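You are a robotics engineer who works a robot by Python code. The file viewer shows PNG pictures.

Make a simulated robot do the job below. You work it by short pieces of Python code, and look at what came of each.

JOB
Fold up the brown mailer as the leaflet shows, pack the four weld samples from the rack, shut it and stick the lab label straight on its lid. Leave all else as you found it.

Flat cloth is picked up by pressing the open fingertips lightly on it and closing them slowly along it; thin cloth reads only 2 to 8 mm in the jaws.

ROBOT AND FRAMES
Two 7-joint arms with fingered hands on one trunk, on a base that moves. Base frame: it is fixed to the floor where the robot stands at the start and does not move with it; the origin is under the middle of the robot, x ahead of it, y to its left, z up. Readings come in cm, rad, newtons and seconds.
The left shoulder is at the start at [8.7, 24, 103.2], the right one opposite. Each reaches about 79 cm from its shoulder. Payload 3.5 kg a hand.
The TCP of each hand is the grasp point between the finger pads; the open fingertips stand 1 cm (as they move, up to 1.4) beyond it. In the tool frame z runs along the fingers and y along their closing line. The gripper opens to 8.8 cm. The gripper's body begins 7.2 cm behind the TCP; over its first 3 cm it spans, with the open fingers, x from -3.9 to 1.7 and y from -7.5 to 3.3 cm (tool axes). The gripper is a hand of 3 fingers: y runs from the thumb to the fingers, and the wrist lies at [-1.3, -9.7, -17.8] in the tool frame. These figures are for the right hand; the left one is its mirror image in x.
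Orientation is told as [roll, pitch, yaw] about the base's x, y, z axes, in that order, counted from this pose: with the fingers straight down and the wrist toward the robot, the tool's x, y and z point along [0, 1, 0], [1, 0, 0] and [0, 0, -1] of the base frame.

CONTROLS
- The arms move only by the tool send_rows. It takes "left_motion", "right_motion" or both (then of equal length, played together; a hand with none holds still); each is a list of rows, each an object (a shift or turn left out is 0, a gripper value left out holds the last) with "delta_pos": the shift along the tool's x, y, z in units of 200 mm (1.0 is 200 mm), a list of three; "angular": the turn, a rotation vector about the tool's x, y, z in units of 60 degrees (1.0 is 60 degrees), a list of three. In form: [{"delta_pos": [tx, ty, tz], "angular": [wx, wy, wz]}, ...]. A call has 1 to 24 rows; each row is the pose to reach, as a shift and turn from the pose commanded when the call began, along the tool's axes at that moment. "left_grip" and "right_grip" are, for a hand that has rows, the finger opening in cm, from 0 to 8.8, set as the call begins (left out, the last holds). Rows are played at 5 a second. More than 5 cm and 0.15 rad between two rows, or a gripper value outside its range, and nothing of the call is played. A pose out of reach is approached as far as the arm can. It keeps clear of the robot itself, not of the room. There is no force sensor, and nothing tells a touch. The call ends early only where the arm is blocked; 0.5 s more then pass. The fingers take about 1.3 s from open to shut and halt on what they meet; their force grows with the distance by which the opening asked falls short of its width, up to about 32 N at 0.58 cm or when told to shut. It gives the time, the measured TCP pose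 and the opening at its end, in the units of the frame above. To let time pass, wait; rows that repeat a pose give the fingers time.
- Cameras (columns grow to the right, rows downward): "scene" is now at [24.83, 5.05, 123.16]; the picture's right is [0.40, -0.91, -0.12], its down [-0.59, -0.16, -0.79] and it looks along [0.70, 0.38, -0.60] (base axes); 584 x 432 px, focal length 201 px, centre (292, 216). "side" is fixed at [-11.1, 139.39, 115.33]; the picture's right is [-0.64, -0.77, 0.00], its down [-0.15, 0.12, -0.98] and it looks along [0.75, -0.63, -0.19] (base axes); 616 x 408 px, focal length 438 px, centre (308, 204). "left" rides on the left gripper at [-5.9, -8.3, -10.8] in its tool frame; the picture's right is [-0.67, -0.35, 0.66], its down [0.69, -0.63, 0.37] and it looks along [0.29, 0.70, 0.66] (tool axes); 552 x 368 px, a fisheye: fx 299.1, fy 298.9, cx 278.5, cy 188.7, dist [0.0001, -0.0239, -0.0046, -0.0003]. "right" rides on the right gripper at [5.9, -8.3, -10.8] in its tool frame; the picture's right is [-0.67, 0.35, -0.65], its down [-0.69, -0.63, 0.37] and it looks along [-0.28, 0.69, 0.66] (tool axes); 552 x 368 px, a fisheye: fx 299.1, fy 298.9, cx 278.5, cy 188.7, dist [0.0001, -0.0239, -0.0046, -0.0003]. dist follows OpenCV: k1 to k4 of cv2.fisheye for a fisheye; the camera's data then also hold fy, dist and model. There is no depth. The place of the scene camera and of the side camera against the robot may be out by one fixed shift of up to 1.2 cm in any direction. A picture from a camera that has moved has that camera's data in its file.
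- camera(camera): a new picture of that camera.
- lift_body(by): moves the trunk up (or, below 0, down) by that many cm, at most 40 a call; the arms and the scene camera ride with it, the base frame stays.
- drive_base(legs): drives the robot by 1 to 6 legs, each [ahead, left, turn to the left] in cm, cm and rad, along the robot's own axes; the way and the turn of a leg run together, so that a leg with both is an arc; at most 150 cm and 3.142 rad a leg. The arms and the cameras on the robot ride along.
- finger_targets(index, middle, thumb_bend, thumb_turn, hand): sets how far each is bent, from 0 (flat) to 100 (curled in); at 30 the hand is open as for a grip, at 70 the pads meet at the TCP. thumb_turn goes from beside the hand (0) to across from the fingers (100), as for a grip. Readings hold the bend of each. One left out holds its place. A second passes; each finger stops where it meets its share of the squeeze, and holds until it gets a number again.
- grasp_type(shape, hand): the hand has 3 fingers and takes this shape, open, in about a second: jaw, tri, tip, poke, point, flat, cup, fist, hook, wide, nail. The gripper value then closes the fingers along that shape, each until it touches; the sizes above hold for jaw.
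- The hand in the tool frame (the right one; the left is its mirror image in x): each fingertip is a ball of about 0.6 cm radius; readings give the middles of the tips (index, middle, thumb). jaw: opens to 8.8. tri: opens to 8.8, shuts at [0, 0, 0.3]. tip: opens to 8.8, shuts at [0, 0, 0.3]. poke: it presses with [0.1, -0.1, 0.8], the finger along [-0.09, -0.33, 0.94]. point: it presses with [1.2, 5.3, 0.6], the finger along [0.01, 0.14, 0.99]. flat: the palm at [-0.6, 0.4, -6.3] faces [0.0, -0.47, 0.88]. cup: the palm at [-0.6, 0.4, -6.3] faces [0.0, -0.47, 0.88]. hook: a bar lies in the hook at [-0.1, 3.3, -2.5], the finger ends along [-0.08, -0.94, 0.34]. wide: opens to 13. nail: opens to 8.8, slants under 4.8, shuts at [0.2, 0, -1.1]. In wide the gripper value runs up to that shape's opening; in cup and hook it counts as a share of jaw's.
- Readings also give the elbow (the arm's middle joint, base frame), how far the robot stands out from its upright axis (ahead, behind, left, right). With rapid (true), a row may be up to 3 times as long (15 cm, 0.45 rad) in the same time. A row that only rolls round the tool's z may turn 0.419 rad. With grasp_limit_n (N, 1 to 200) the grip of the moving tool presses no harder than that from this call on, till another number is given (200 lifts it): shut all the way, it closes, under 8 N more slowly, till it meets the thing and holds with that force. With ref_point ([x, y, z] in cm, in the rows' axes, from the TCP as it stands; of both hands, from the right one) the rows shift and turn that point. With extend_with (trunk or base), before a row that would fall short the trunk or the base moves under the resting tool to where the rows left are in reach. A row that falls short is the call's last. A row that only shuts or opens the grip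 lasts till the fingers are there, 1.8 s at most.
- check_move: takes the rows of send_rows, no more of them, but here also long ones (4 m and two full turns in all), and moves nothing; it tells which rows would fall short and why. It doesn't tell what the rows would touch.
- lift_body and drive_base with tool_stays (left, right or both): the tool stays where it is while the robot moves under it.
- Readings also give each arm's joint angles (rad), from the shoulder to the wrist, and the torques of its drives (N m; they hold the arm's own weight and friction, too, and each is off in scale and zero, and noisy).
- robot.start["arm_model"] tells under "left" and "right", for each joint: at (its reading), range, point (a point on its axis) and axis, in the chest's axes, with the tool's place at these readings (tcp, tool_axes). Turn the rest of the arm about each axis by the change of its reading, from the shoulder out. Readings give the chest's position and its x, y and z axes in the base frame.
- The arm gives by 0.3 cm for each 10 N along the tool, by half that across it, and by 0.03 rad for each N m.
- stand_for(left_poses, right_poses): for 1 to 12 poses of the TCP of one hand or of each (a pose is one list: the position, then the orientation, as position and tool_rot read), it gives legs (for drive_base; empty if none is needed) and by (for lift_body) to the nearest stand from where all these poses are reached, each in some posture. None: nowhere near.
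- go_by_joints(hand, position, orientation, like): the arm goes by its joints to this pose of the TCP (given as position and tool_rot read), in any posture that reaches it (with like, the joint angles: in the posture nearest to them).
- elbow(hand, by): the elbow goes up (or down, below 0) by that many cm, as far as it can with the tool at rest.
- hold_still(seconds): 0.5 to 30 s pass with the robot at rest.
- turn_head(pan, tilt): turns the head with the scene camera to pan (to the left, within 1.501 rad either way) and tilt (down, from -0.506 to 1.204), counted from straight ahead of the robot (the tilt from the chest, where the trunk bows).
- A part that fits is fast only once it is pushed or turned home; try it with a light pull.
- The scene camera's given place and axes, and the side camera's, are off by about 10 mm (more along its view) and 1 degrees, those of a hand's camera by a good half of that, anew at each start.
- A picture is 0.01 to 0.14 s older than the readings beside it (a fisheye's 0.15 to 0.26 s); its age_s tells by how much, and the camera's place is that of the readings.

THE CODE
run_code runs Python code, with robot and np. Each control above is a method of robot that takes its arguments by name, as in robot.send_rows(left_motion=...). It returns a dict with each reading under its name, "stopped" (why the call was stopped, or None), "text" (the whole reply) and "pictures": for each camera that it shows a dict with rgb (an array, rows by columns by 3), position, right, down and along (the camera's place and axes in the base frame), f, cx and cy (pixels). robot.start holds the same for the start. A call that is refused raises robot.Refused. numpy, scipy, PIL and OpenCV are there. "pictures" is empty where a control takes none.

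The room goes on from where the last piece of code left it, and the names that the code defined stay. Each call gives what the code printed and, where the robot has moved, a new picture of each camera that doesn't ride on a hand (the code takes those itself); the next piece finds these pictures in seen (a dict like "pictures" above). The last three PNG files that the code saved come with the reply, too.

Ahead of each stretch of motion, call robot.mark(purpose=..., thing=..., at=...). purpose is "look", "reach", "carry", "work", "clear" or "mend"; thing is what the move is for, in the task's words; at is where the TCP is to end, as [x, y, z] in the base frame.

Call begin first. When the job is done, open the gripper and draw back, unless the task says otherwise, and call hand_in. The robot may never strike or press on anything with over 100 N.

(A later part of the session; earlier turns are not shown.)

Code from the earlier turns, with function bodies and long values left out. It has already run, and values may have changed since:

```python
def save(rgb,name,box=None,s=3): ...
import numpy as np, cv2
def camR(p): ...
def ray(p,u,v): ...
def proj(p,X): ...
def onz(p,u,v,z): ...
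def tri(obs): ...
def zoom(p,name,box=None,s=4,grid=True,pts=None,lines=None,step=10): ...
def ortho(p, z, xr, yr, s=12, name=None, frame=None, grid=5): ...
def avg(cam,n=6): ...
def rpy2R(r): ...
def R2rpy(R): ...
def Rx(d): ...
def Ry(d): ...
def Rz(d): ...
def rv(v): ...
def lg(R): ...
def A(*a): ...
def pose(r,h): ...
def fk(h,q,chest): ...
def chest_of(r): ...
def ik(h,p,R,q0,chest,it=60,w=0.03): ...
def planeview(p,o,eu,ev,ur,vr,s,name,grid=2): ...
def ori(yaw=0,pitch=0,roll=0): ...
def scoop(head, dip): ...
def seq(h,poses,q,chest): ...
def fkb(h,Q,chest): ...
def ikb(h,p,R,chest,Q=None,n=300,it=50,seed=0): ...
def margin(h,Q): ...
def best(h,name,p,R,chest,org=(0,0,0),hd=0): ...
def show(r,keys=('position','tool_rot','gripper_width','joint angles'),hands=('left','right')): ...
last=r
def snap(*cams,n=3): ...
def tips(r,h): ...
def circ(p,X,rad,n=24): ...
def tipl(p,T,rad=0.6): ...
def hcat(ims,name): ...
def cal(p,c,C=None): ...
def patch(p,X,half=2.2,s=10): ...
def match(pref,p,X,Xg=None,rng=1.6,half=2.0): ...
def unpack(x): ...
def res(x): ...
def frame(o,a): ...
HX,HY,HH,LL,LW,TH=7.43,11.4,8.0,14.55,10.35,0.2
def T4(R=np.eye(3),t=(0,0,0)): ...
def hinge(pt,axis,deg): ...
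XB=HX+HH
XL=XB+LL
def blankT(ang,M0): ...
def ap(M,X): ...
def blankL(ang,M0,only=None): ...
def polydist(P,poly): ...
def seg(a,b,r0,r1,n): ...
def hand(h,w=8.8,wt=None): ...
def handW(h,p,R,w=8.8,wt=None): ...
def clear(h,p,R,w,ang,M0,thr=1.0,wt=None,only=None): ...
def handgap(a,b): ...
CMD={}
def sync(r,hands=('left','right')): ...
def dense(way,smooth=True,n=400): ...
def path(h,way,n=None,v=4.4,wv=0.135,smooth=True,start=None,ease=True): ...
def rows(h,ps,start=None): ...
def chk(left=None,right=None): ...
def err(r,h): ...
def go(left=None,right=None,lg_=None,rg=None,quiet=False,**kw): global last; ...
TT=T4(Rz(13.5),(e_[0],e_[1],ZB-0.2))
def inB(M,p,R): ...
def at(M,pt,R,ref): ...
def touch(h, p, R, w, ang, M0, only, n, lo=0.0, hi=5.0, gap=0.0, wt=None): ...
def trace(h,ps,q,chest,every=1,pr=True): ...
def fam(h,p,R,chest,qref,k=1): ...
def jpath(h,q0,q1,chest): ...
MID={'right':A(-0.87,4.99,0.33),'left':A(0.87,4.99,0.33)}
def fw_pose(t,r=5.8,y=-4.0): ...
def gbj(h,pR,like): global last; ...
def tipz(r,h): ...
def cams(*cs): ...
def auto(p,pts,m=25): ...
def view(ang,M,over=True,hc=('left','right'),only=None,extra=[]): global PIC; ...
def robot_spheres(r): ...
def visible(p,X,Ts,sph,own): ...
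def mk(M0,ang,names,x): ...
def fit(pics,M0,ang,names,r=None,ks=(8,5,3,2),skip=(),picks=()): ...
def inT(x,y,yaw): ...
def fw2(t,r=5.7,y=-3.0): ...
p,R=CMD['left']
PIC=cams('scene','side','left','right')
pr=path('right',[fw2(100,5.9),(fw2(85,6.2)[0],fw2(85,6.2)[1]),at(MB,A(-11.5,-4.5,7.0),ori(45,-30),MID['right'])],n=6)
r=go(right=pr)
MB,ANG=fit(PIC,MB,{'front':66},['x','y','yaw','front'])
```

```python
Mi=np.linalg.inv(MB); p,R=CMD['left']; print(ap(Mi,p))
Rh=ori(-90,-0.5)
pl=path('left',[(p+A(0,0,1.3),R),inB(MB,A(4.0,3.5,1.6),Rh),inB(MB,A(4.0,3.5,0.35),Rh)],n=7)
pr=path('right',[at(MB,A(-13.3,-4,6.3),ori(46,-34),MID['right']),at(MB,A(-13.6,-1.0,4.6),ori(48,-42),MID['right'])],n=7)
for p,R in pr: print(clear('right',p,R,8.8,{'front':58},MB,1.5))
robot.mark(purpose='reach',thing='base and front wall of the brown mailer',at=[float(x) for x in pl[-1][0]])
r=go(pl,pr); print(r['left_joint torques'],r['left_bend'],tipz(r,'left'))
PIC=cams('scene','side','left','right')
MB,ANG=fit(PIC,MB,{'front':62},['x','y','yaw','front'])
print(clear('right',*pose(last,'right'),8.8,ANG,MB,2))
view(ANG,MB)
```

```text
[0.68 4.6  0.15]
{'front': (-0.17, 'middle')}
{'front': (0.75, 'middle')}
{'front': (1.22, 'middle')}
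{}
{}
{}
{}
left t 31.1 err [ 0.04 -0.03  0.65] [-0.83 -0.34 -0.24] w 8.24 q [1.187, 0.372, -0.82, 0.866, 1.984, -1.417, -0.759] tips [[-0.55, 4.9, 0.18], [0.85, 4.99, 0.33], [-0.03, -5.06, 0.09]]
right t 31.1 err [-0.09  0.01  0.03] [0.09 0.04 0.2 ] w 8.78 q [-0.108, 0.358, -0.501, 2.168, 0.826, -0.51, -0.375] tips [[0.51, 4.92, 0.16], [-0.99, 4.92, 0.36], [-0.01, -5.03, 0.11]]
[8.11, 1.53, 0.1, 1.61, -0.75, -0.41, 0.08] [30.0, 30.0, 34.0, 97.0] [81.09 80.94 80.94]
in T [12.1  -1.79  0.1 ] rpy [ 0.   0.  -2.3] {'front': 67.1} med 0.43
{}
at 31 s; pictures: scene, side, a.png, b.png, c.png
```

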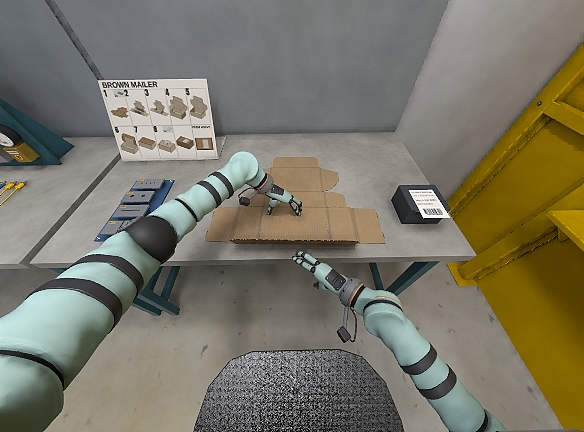

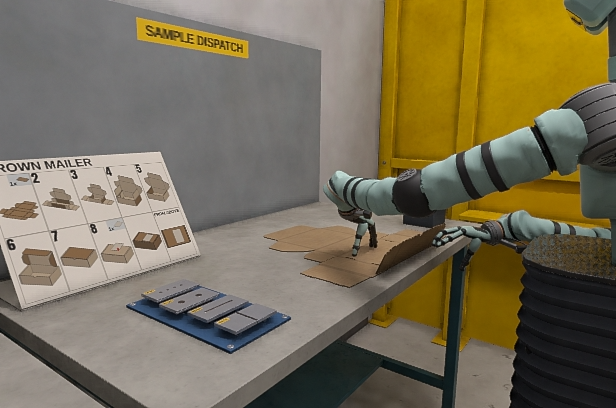

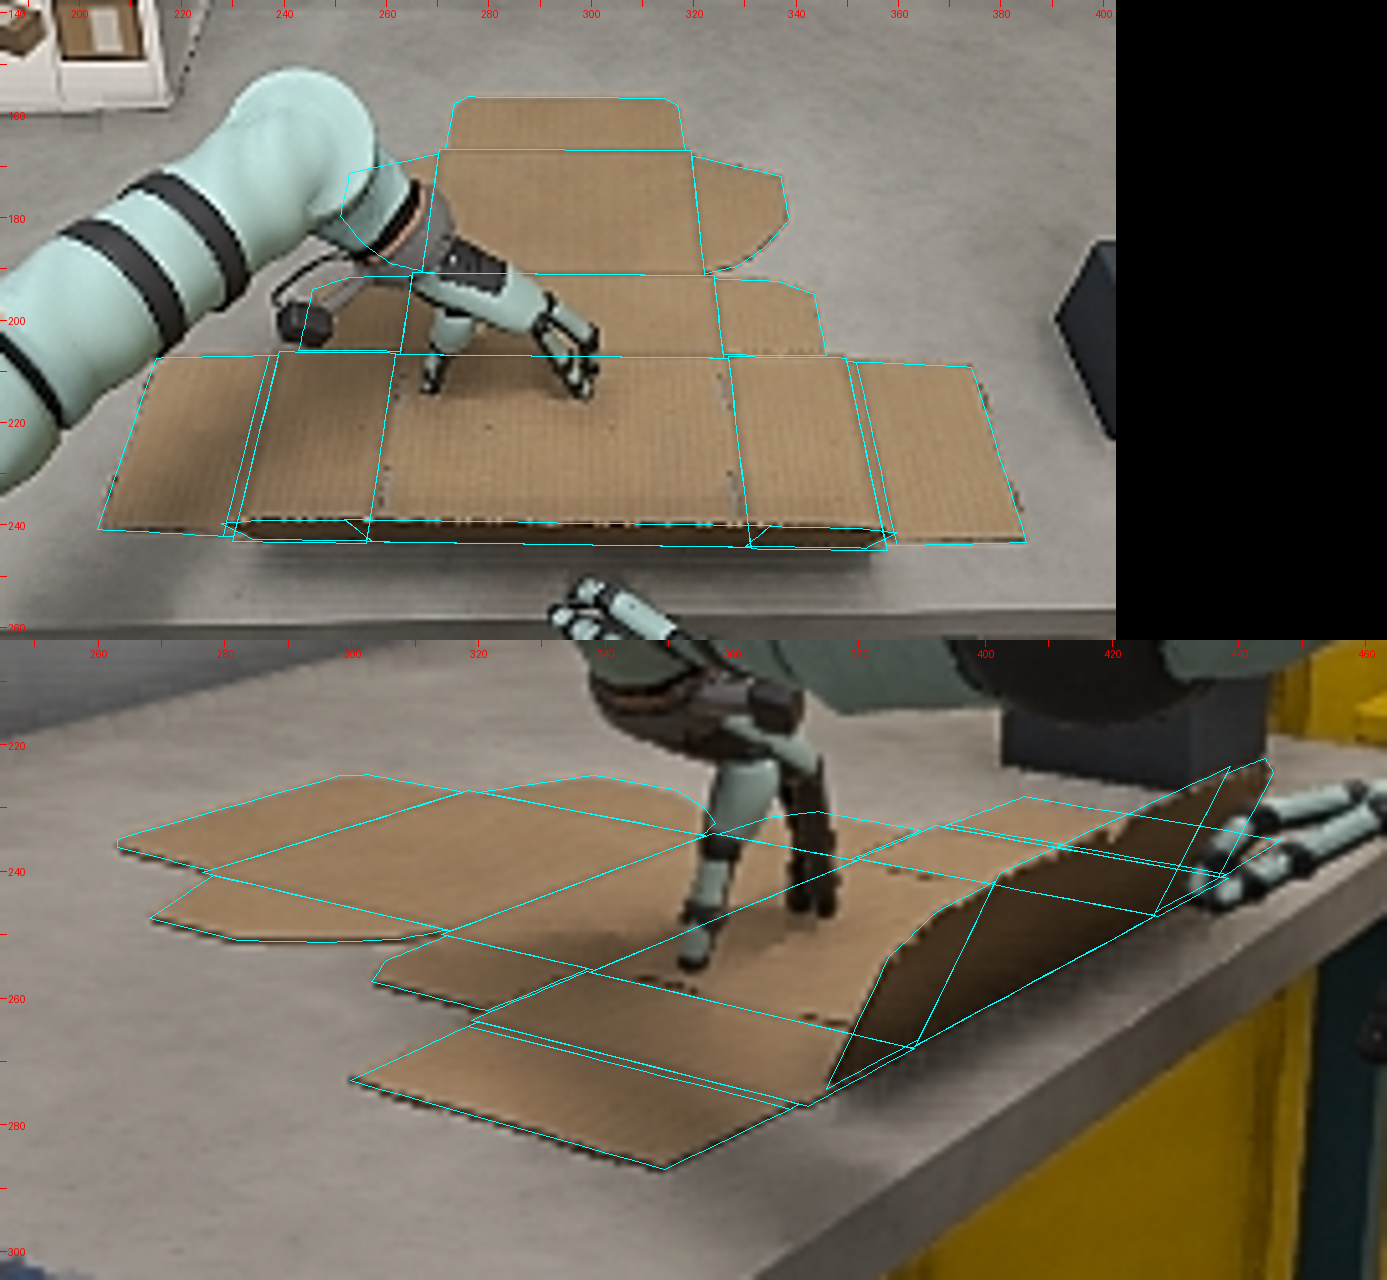

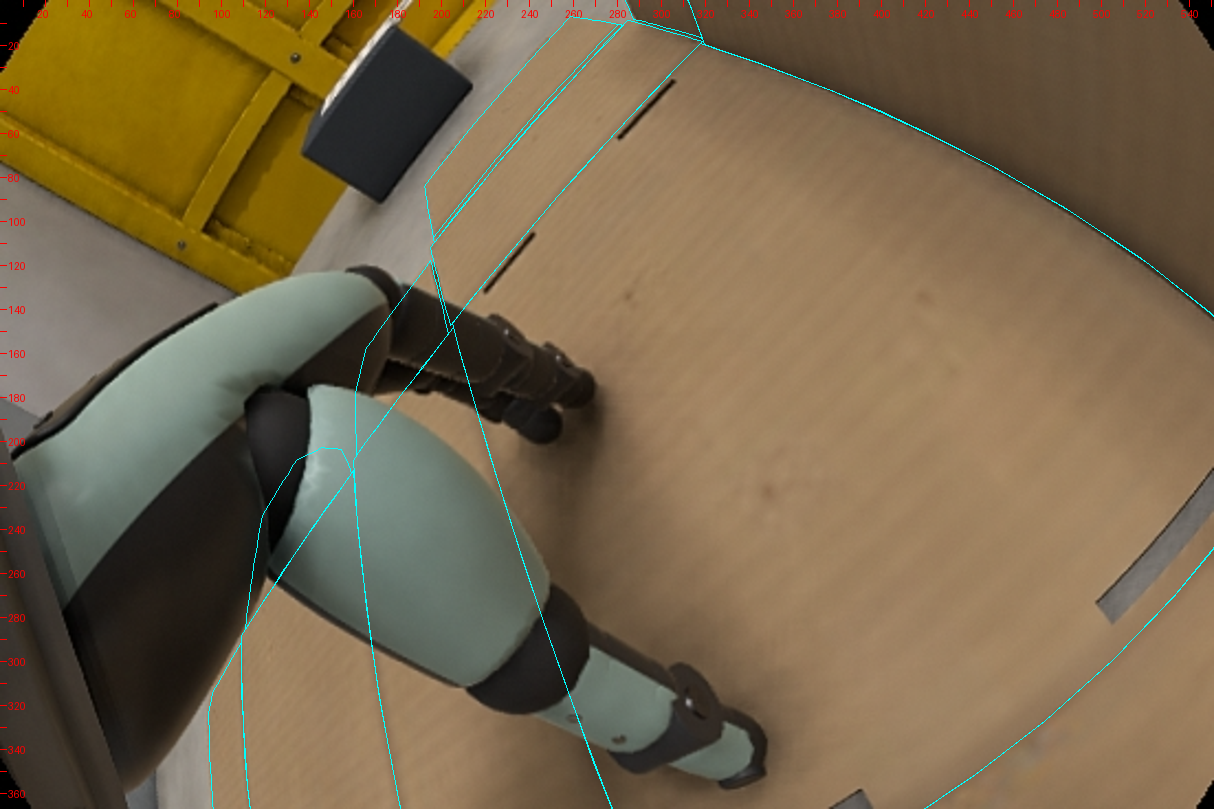

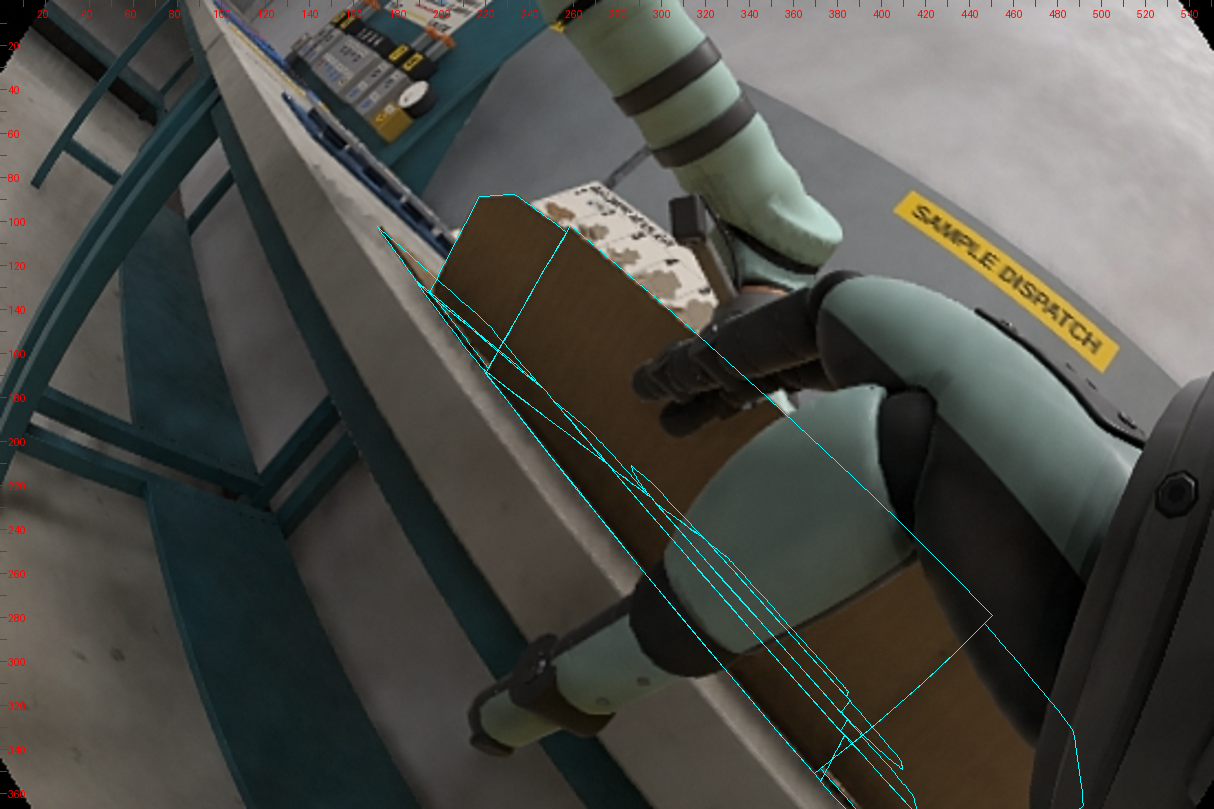

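```python
def fw3(t,r=5.9,y=-1.0):
    c,s=np.cos(np.radians(t)),np.sin(np.radians(t)); e=A(-c,0,s); n=A(-s,0,-c)
    R=ori(np.interp(t,[67,147],[48,45]),np.interp(t,[67,100,147],[-40,-26,-10]))
    p,R=at(MB,A(-HX,y,0)+r*e,R,MID['right'])
    return touch('right',p,R,8.8,{'front':t},MB,['front','eFR'],MB[:3,:3]@n)
Mi=np.linalg.inv(MB); ts=(67,80,95,110,125,137,148)
for t in ts:
    p,R=fw3(t); print(t,ap(Mi,p+R@MID['right']),clear('right',p,R,8.8,{'front':t},MB,1.5),clear('left',*pose(last,'left'),8.8,{'front':t},MB,1.5),handgap((*CMD['left'],8.8),(p,R,8.8)))
pr=path('right',[fw3(t) for t in ts],v=1.7); print(len(pr)); c=chk(right=pr)
if 'every row is in reach' in c['text']:
    robot.mark(purpose='work',thing='front wall of the brown mailer',at=[float(x) for x in pr[-1][0]])
    r=go(right=pr); print(err(r,'left'),r['right_joint torques'],r['left_joint torques'])
    PIC=cams('scene','side','left','right')
    MB,ANG=fit(PIC,MB,{'front':146},['x','y','yaw','front'])
    view(ANG,MB)
```

```text
67 [-10.33  -1.     5.18] {'front': (-0.03, 'middle')} {'base': (0.07, 'thumb'), 'table': (0.27, 'thumb')} (12.4, 'index', 'middle')
80 [-9.09 -1.    5.7 ] {'front': (-0.03, 'middle')} {'base': (0.07, 'thumb'), 'table': (0.27, 'thumb')} (11.2, 'index', 'middle')
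95 [-7.56 -1.    5.93] {'front': (-0.03, 'middle')} {'base': (0.07, 'thumb'), 'table': (0.27, 'thumb')} (9.7, 'index', 'middle')
110 [-6.02 -1.    5.77] {'front': (-0.03, 'middle')} {'base': (0.07, 'thumb'), 'table': (0.27, 'thumb')} (8.1, 'index', 'middle')
125 [-4.58 -1.    5.21] {'front': (-0.03, 'middle')} {'base': (0.07, 'thumb'), 'table': (0.27, 'thumb')} (6.7, 'index', 'middle')
137 [-3.56 -1.    4.5 ] {'front': (-0.03, 'middle')} {'base': (0.07, 'thumb'), 'table': (0.27, 'thumb')} (5.7, 'index', 'middle')
148 [-2.77 -1.    3.68] {'front': (-0.03, 'middle')} {'base': (0.07, 'thumb'), 'table': (0.27, 'thumb')} (4.9, 'index', 'middle')
8
every row is in reach
right fingertips at the last pose, as now bent (base frame): [[58.4, 47.3, 83.9], [59.7, 46.6, 83.8], [53.4, 38.9, 82.3]]
right t 33.2 err [-0.26 -0.    0.68] [ 0.74 -0.69  0.38] w 8.58 q [0.429, 0.239, -0.386, 2.005, 0.906, -1.55, 0.38] tips [[0.51, 4.92, 0.16], [-0.66, 4.71, 0.34], [-0.01, -5.03, 0.11]]
(array([-0.01,  0.02,  0.67]), array([-0.54, -0.28,  0.04])) [6.42, 2.17, 3.27, -0.41, -1.45, -0.68, -0.09] [8.29, 0.48, -0.12, 2.02, -0.26, -0.62, 0.12]
in T [12.24 -1.9   0.1 ] rpy [ 0.    0.   -1.89] {'front': 138.3} med 0.44
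at 36 s; pictures: scene, side, a.png, b.png, c.png
```

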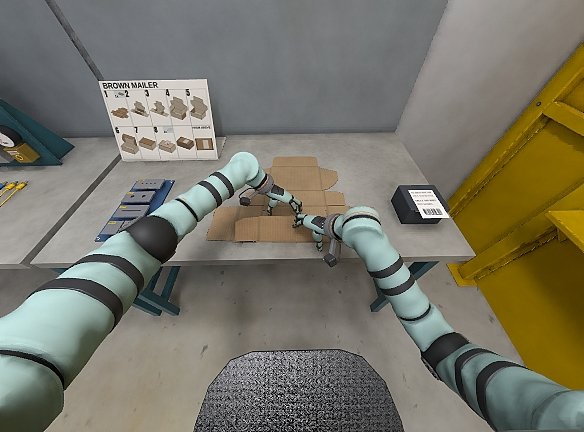

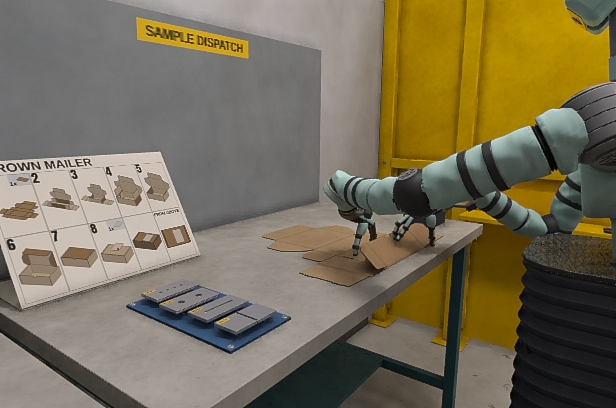

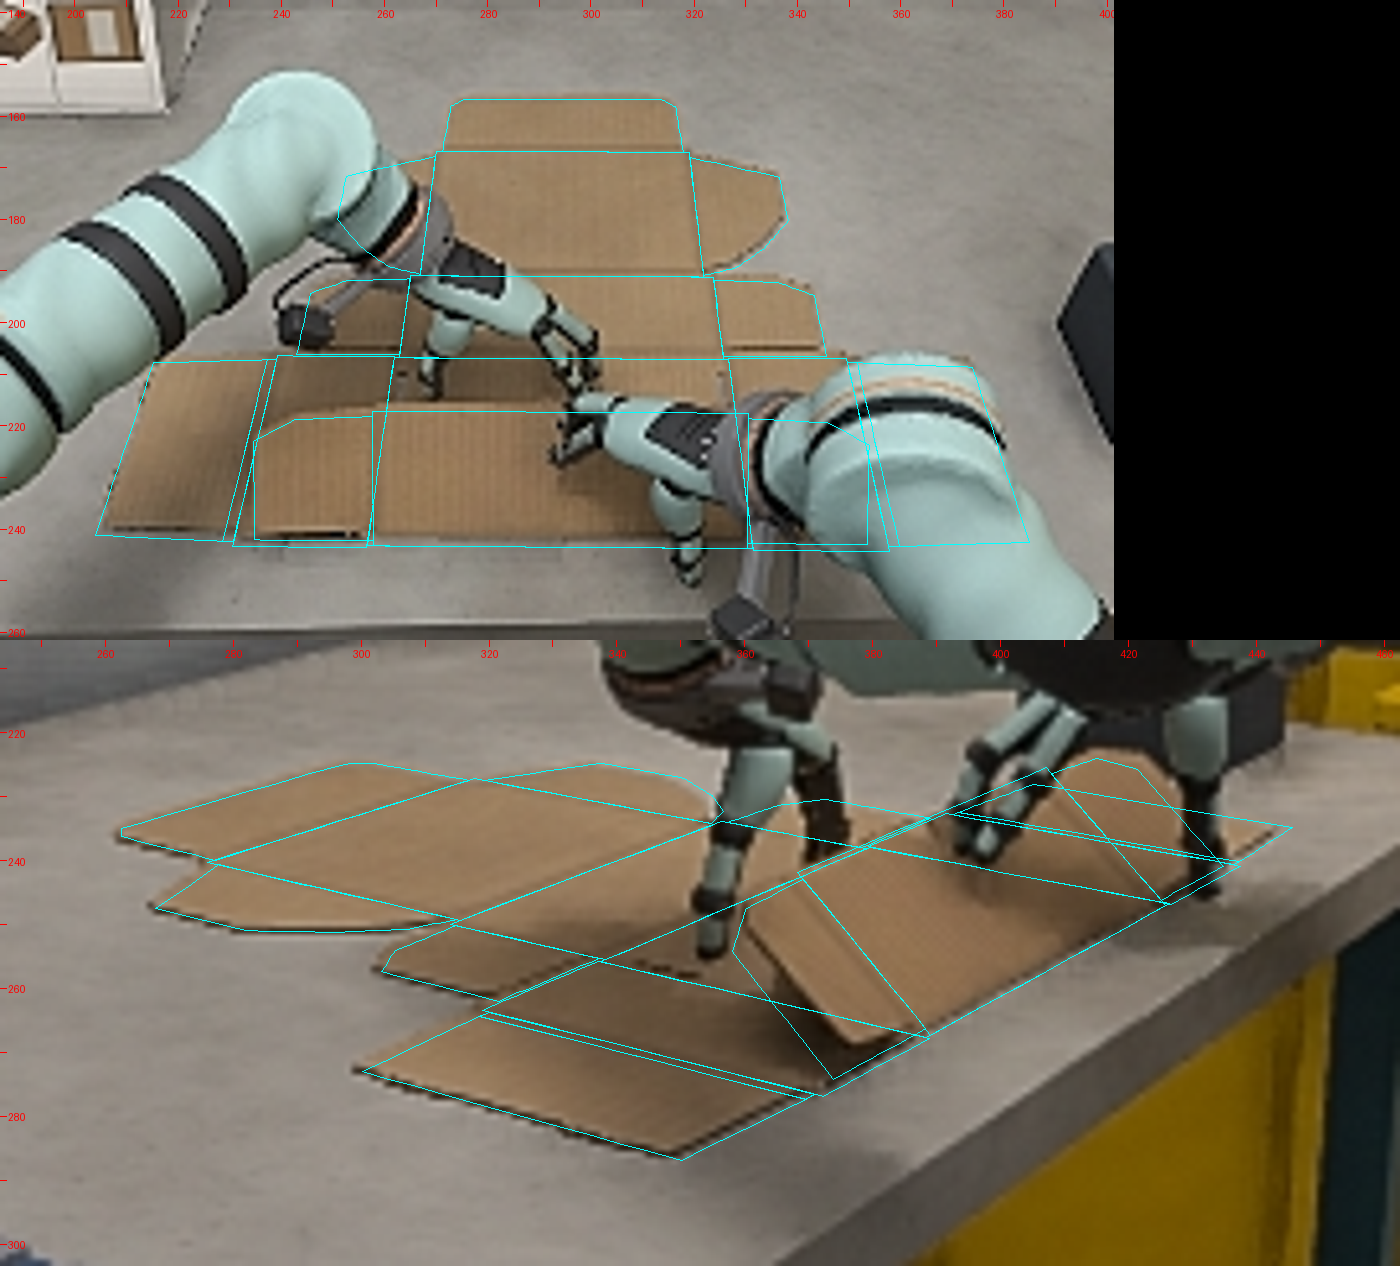

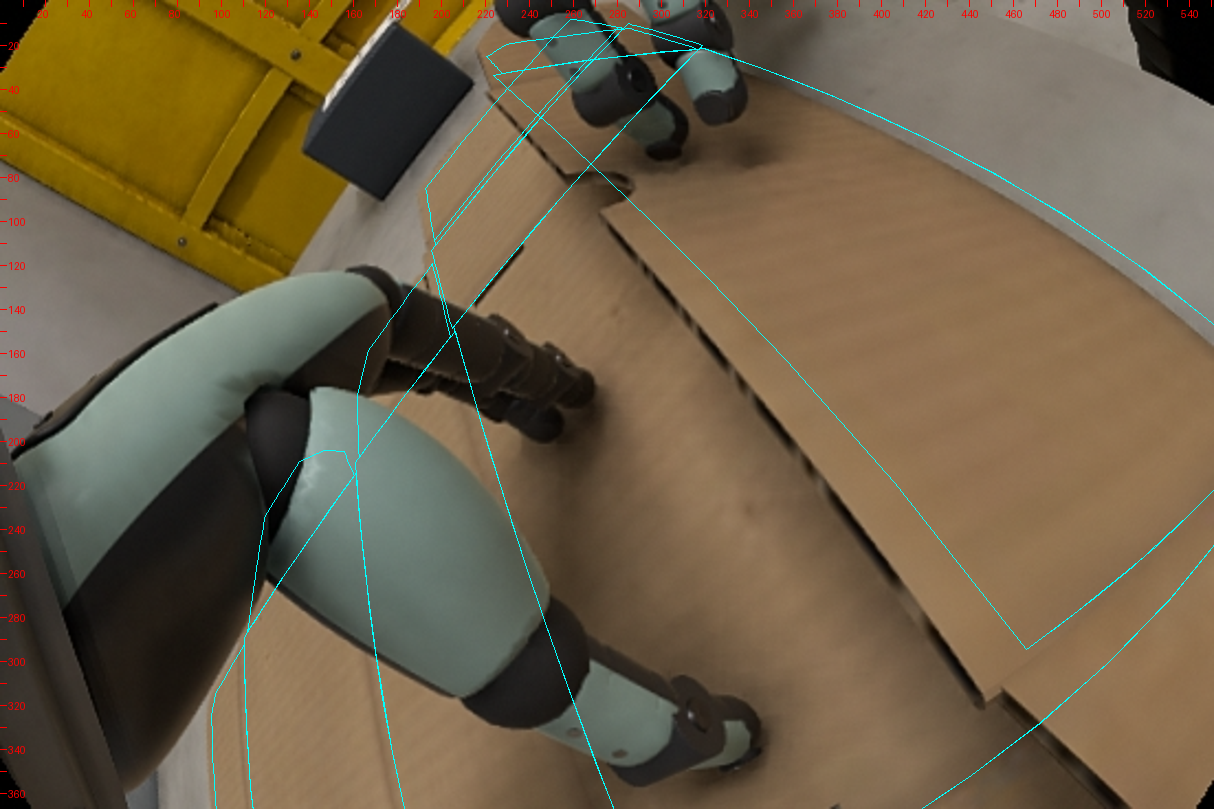

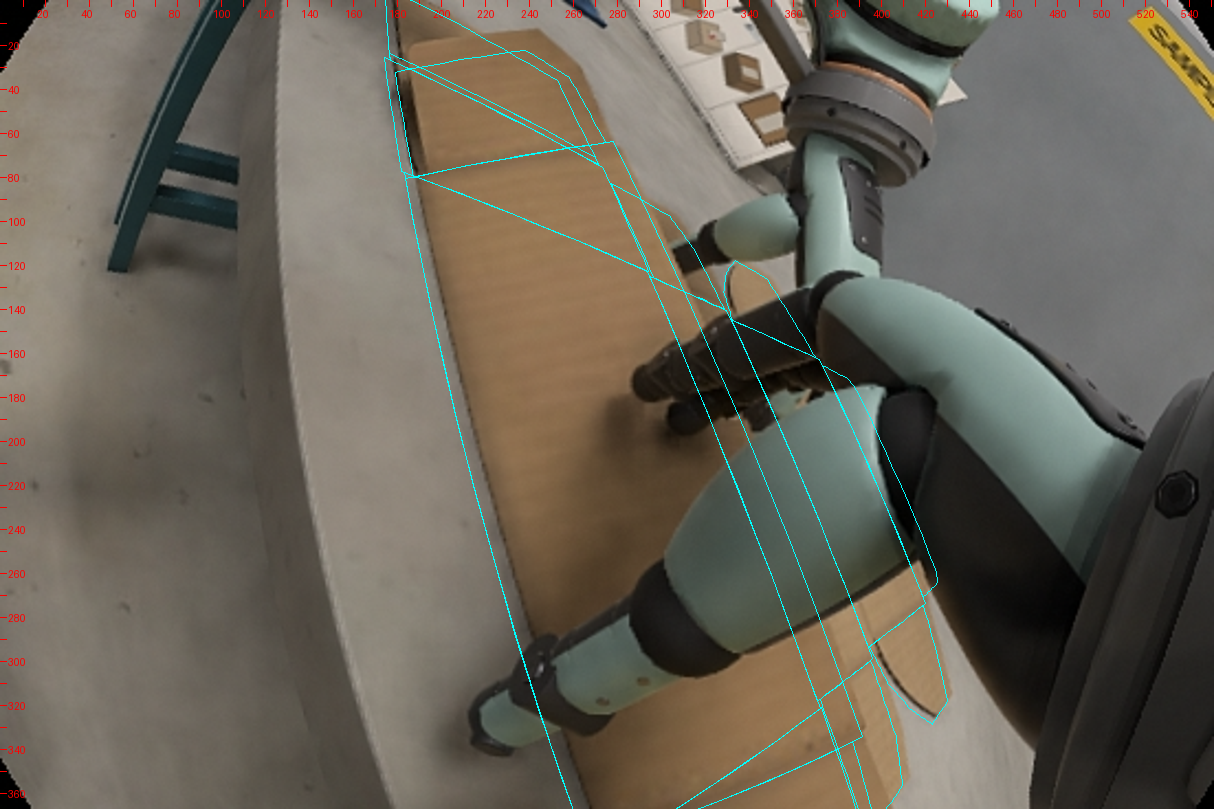

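```python
M_,A_=fit(PIC,MB@T4(t=(0.3,0,0)),{'front':141,'eFL':-14,'eFR':-14},['x','y','yaw','front','eFL','eFR'],ks=(4,3,2))
MB=M_
pr=path('right',[fw3(125),fw3(105),fw3(88),at(MB,A(-11.8,-4.5,7.0),ori(48,-34),MID['right'])],v=2.2)
robot.mark(purpose='clear',thing='front wall of the brown mailer',at=[float(x) for x in pr[-1][0]])
r=go(right=pr); print(err(r,'left'),r['right_joint torques'],r['left_joint torques'])
PIC=cams('scene','side','left','right')
MB,ANG=fit(PIC,MB,{'front':84},['x','y','yaw','front','eFL','eFR'])
view(ANG,MB)
```

```text
in T [12.73 -1.88  0.1 ] rpy [ 0.    0.   -1.67] {'front': 139.2, 'eFL': -13.7, 'eFR': -12.9} med 0.56
right t 38.0 err [-0.07 -0.07  0.07] [ 0.    0.05 -0.15] w 8.77 q [-0.007, 0.442, -0.372, 2.278, 0.894, -0.846, -0.072] tips [[0.51, 4.92, 0.16], [-0.98, 5.08, 0.31], [-0.01, -5.03, 0.11]]
(array([ 0.02, -0.07,  0.6 ]), array([-0.84, -0.28, -0.3 ])) [3.58, 1.04, 1.95, 4.29, 0.31, 0.35, -0.13] [7.38, 2.24, 0.15, 0.77, -0.95, -0.68, 0.07]
in T [12.73 -1.93  0.1 ] rpy [ 0.    0.   -1.76] {'front': 80.4, 'eFL': -1.0, 'eFR': -0.9} med 0.43
at 41 s; pictures: scene, side, a.png, b.png, c.png
```

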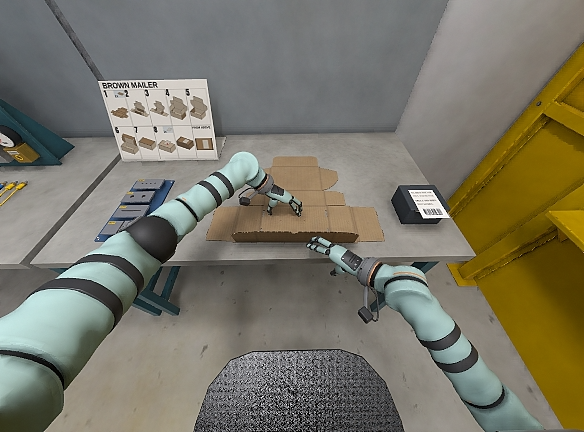

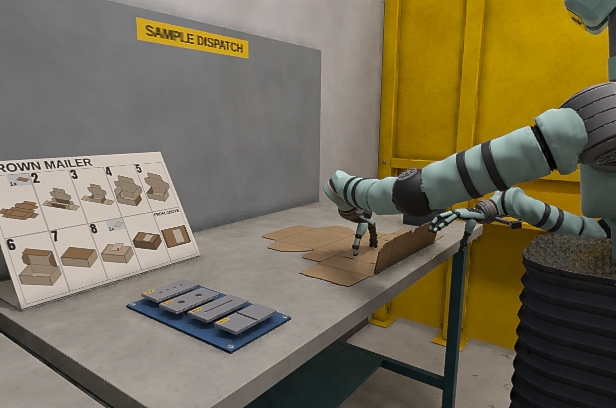

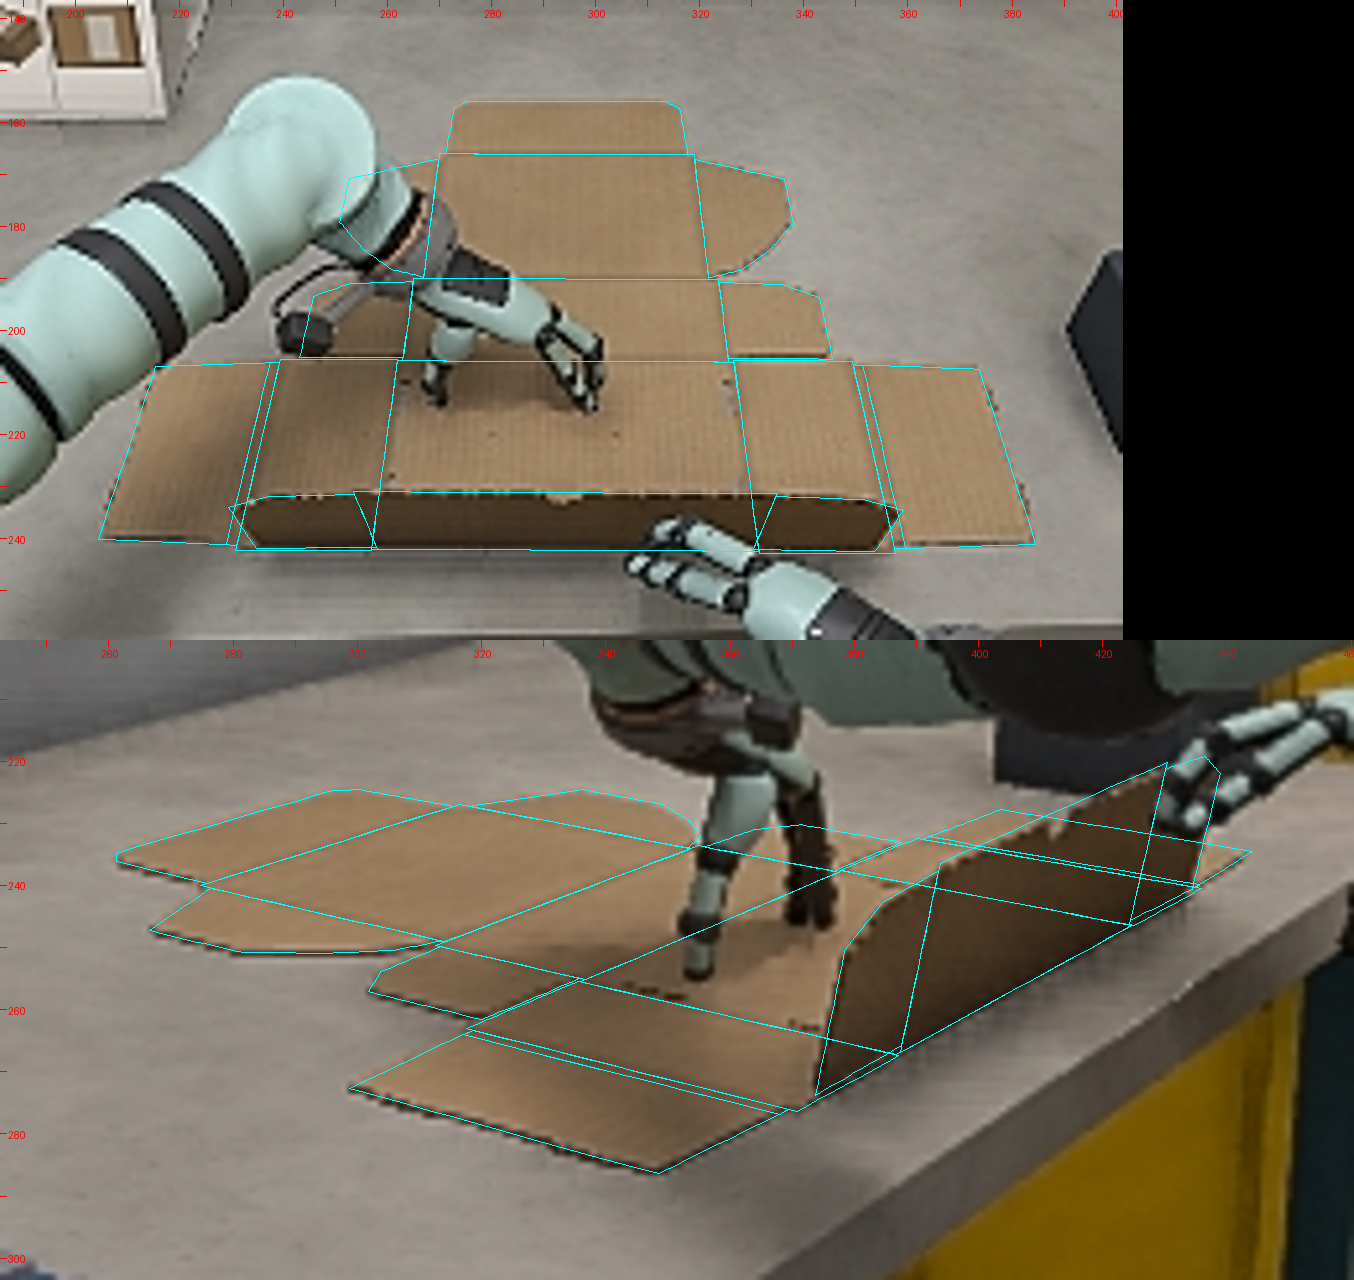

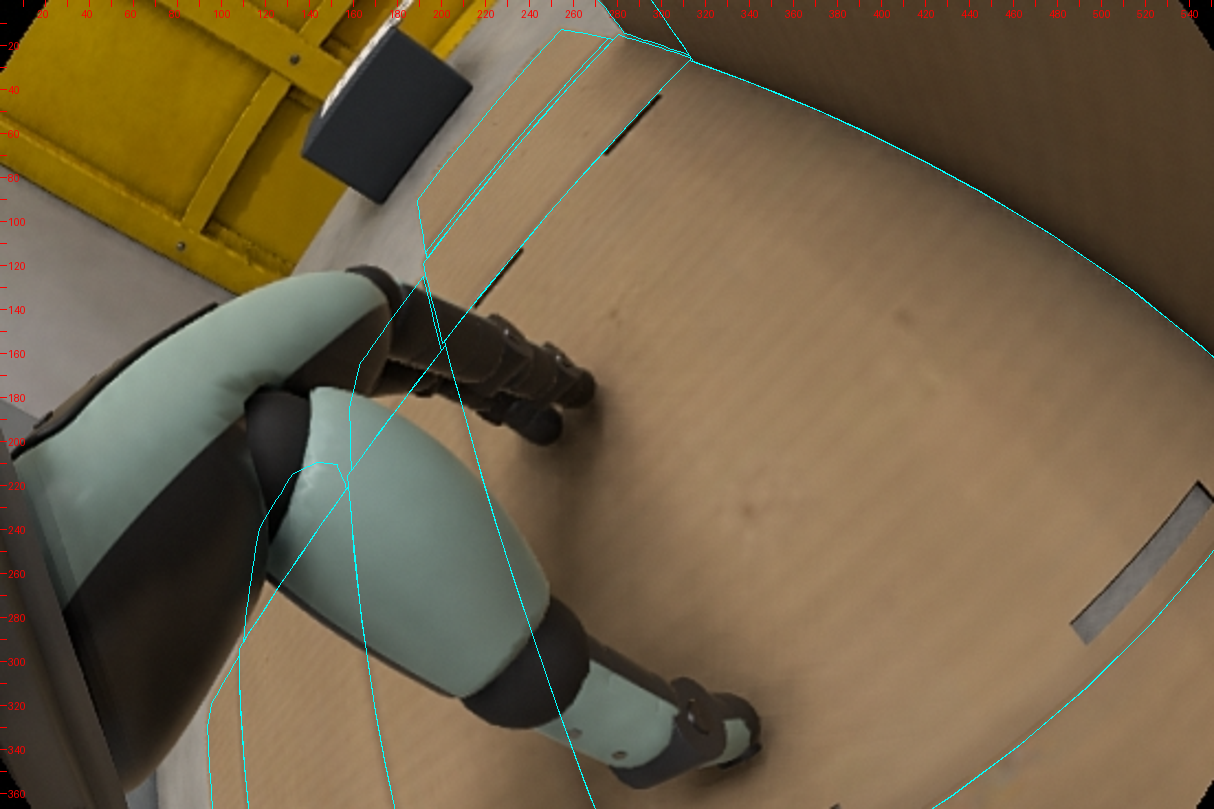

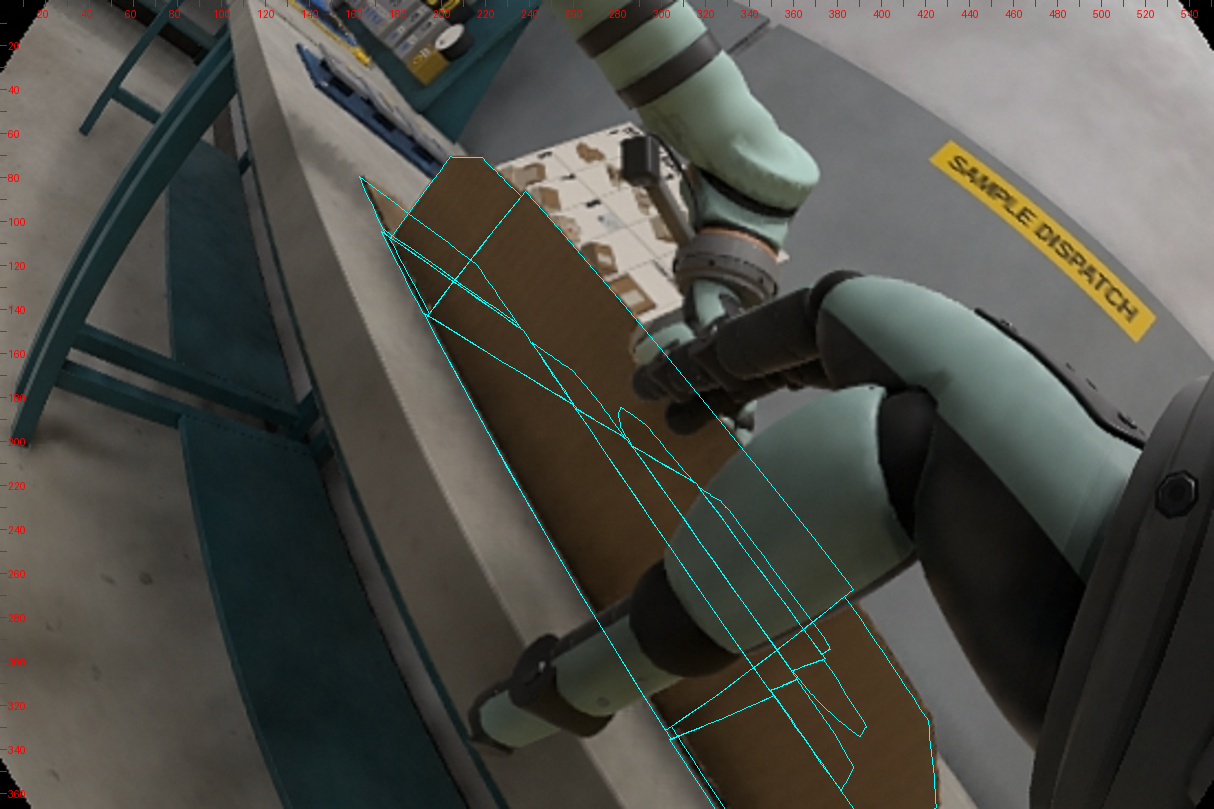

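```python
src10=r'''
def h6(M,press,pitch=0.0,lean=0.0,x=-3.8,y=5.8,yaw=-60):
    R=ori(yaw,pitch); p=A(x,y,0.97-press)
    if lean:
        ax=Rz(yaw)@A(1,0,0); c=A(x,y,0.72-press); Q=rv(ax*np.radians(lean)*np.sign(-yaw)); p=c+Q@(p-c); R=Q@R
    return inB(M,p,R)
def tiltM(M,deg):
    return TT@hinge((0,0,0),(0,-1,0),deg)@np.linalg.inv(TT)@M
BEAK=A(0,0,0.3)
def bw_ori(psi,inpl,off):
    # right hand beside the back wall: its flat side parallel to a plane turned psi about Y; inpl = dip in that plane; off = wrist out of the plane
    R=ori(90,-61.4+inpl); R=Rz(-off)@R      # vertical-plane version (psi=90); off>0 puts the wrist towards the robot side
    return Ry(90-psi)@R
'''
open('h10.py','w').write(src10); exec(src10)
M2=inT(3.9,-1.0,0); CH=chest_of(last); print(CH[0])
for lean in (0,12):
    p,R=h6(M2,0,0,lean); print(lean,ap(np.linalg.inv(M2),p+np.array(last['left_fingertips'])@R.T))
    for b in (110,120,130,139): print('  ',b,clear('left',p,R,8.8,{'front':80,'back':b},M2,1.0))
for tl in (18,22,26):
  Mt=tiltM(M2,tl); a={'front':80,'back':-11,'lid':-5,'flap':-1}
  Ts=blankT(a,Mt); print('tilt',tl,'heights',[ap(np.linalg.inv(TT)@Ts[k],q)[[0,2]] for k,q in(('back',(HX,0,0)),('back',(XB,0,0)),('lid',(XL,0,0)),('flap',(XL+7.25,0,0)))])
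  for inpl,dip,psi in((-10,10,0),(-15,15,0),(-15,10,8),(-5,12,8),(0,12,8),(-20,18,0)):
    R=bw_ori(psi,inpl,dip); tp=ap(np.linalg.inv(M2)@Ts['back'],(HX+6.6,-8.5,-1.5)); p,R=at(M2,tp,R,BEAK)
    Q,pts=ikb('right',p,R,CH,n=100)
    print('   ',inpl,dip,psi,tp,clear('right',p,R,0,a,Mt,0.6),'wr',ap(np.linalg.inv(TT),p+R@A(-1.3,-9.7,-17.8)).round(0),len(Q),Q[:,3].max().round(2) if len(Q) else '')
```

```text
[ 11.14  36.49 114.7 ]
0 [[-1.83  1.28  0.79]
 [-0.51  1.92  0.71]
 [-6.24  9.83  0.86]]
   110 {'base': (-0.04, 'middle'), 'front': (0.55, 'thumb'), 'eFL': (0.83, 'thumb'), 'sL': (0.81, 'thumb'), 'table': (0.16, 'middle')}
   120 {'base': (-0.04, 'middle'), 'front': (0.55, 'thumb'), 'lid': (0.64, 'ring'), 'eFL': (0.83, 'thumb'), 'dL': (-0.0, 'wrist'), 'sL': (0.81, 'thumb'), 'table': (0.16, 'middle')}
   130 {'base': (-0.04, 'middle'), 'front': (0.55, 'thumb'), 'lid': (-1.66, 'wrist'), 'flap': (-0.38, 'wrist'), 'eFL': (0.83, 'thumb'), 'dL': (-3.4, 'wrist'), 'sL': (0.81, 'thumb'), 'table': (0.16, 'middle')}
   139 {'base': (-0.04, 'middle'), 'front': (0.55, 'thumb'), 'lid': (-1.46, 'palm'), 'flap': (0.78, 'wrist'), 'eFL': (0.83, 'thumb'), 'dL': (-1.23, 'wrist'), 'sL': (0.81, 'thumb'), 'table': (0.16, 'middle')}
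12 [[-1.83  1.28  0.67]
 [-0.52  1.91  0.9 ]
 [-6.26  9.82  0.84]]
   110 {'base': (0.01, 'index'), 'front': (0.49, 'thumb'), 'eFL': (0.82, 'thumb'), 'sL': (0.82, 'thumb'), 'table': (0.21, 'index')}
   120 {'base': (0.01, 'index'), 'front': (0.49, 'thumb'), 'eFL': (0.82, 'thumb'), 'sL': (0.82, 'thumb'), 'table': (0.21, 'index')}
   130 {'base': (0.01, 'index'), 'front': (0.49, 'thumb'), 'lid': (-1.08, 'wrist'), 'flap': (-0.87, 'wrist'), 'eFL': (0.82, 'thumb'), 'dL': (-0.98, 'wrist'), 'sL': (0.82, 'thumb'), 'table': (0.21, 'index')}
   139 {'base': (0.01, 'index'), 'front': (0.49, 'thumb'), 'lid': (-2.88, 'wrist'), 'flap': (-2.1, 'wrist'), 'eFL': (0.82, 'thumb'), 'dL': (-2.91, 'wrist'), 'sL': (0.82, 'thumb'), 'table': (0.21, 'index')}
tilt 18 heights [array([10.74,  3.6 ]), array([18.68,  4.57]), array([33.23,  5.08]), array([40.47,  5.21])]
    -10 10 0 [13.58 -8.5   2.81] {'back': (-0.1, 'thumb'), 'lid': (-0.03, 'index'), 'eBR': (-1.12, 'thumb'), 'dR': (-1.08, 'palm'), 'iR': (-0.07, 'wrist'), 'table': (-0.1, 'ring')} wr [ 14. -30.   5.] 59 0.68
    -15 15 0 [13.58 -8.5   2.81] {'back': (-0.39, 'thumb'), 'lid': (-0.23, 'index'), 'eBR': (-0.95, 'thumb'), 'dR': (-0.8, 'index'), 'iR': (-0.4, 'wrist')} wr [ 12. -29.   7.] 58 0.95
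    -15 10 8 [13.58 -8.5   2.81] {'back': (0.02, 'thumb'), 'lid': (-0.36, 'index'), 'eBR': (-1.17, 'thumb'), 'dR': (-0.8, 'index'), 'iR': (-2.25, 'wrist'), 'table': (-0.38, 'ring')} wr [ 12. -29.   4.] 57 0.83
    -5 12 8 [13.58 -8.5   2.81] {'back': (-0.06, 'thumb'), 'lid': (-0.6, 'index'), 'eBR': (-1.05, 'thumb'), 'dR': (-0.93, 'palm'), 'table': (0.42, 'ring')} wr [ 15. -30.   6.] 60 0.52
    0 12 8 [13.58 -8.5   2.81] {'back': (-0.05, 'thumb'), 'lid': (-0.59, 'index'), 'eBR': (-1.04, 'thumb'), 'dR': (-1.0, 'palm'), 'table': (0.56, 'ring')} wr [ 17. -30.   6.] 0 
    -20 18 0 [13.58 -8.5   2.81] {'back': (-0.54, 'thumb'), 'lid': (-0.31, 'index'), 'eBR': (-0.9, 'palm'), 'dR': (-0.86, 'index'), 'sR': (0.28, 'ring'), 'bR': (0.46, 'ring'), 'iR': (-0.18, 'wrist')} wr [ 11. -28.   8.] 62 1.11
tilt 22 heights [array([10.47,  4.34]), array([18.32,  5.86]), array([32.79,  7.38]), array([40.01,  8.02])]
    -10 10 0 [13.33 -8.5   4.02] {'back': (-0.16, 'thumb'), 'lid': (0.18, 'index'), 'eBR': (-1.12, 'thumb'), 'dR': (-0.81, 'palm'), 'iR': (0.18, 'wrist')} wr [ 14. -30.   6.] 59 0.78
    -15 15 0 [13.33 -8.5   4.02] {'back': (-0.47, 'thumb'), 'lid': (-0.04, 'index'), 'eBR': (-0.85, 'thumb'), 'dR': (-0.86, 'index'), 'iR': (0.05, 'wrist')} wr [ 12. -29.   8.] 60 1.02
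    -15 10 8 [13.33 -8.5   4.02] {'back': (-0.06, 'thumb'), 'lid': (-0.2, 'index'), 'eBR': (-1.09, 'thumb'), 'dR': (-0.86, 'index'), 'iR': (-1.97, 'wrist')} wr [ 12. -29.   6.] 55 0.92
    -5 12 8 [13.33 -8.5   4.02] {'back': (-0.11, 'thumb'), 'lid': (-0.37, 'index'), 'eBR': (-1.03, 'thumb'), 'dR': (-0.86, 'index')} wr [ 15. -30.   7.] 60 0.66
    0 12 8 [13.33 -8.5   4.02] {'back': (-0.08, 'thumb'), 'lid': (-0.33, 'index'), 'eBR': (-1.05, 'thumb'), 'dR': (-0.83, 'index')} wr [ 17. -30.   7.] 64 0.34
    -20 18 0 [13.33 -8.5   4.02] {'back': (-0.63, 'thumb'), 'lid': (-0.17, 'index'), 'eBR': (-0.93, 'palm'), 'dR': (-0.87, 'index'), 'sR': (0.46, 'ring'), 'iR': (0.3, 'wrist')} wr [ 10. -28.   9.] 61 1.17
tilt 26 heights [array([10.14,  5.06]), array([17.87,  7.13]), array([32.2 ,  9.65]), array([39.36, 10.79])]
    -10 10 0 [13.   -8.5   5.22] {'back': (-0.22, 'thumb'), 'lid': (0.39, 'index'), 'eBR': (-1.08, 'thumb'), 'dR': (-0.54, 'palm'), 'iR': (0.43, 'wrist')} wr [ 13. -30.   8.] 59 0.88
    -15 15 0 [13.   -8.5   5.22] {'back': (-0.54, 'thumb'), 'lid': (0.15, 'index'), 'eBR': (-0.85, 'thumb'), 'dR': (-1.0, 'palm'), 'iR': (0.49, 'wrist')} wr [ 12. -29.   9.] 61 1.09
    -15 10 8 [13.   -8.5   5.22] {'back': (-0.15, 'thumb'), 'lid': (-0.03, 'index'), 'eBR': (-1.11, 'thumb'), 'dR': (-0.88, 'index'), 'iR': (-1.65, 'wrist')} wr [ 11. -29.   7.] 55 1.0
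    -5 12 8 [13.   -8.5   5.22] {'back': (-0.15, 'thumb'), 'lid': (-0.13, 'index'), 'eBR': (-1.03, 'thumb'), 'dR': (-0.97, 'palm')} wr [ 15. -30.   8.] 61 0.77
    0 12 8 [13.   -8.5   5.22] {'back': (-0.11, 'thumb'), 'lid': (-0.1, 'index'), 'eBR': (-1.08, 'thumb'), 'dR': (-1.08, 'palm')} wr [ 17. -30.   8.] 60 0.56
    -20 18 0 [13.   -8.5   5.22] {'back': (-0.72, 'thumb'), 'lid': (-0.0, 'index'), 'eBR': (-0.96, 'palm'), 'dR': (-0.86, 'index')} wr [ 10. -28.  10.] 60 1.23
at 41 s; pictures: none, as the robot has not moved
```

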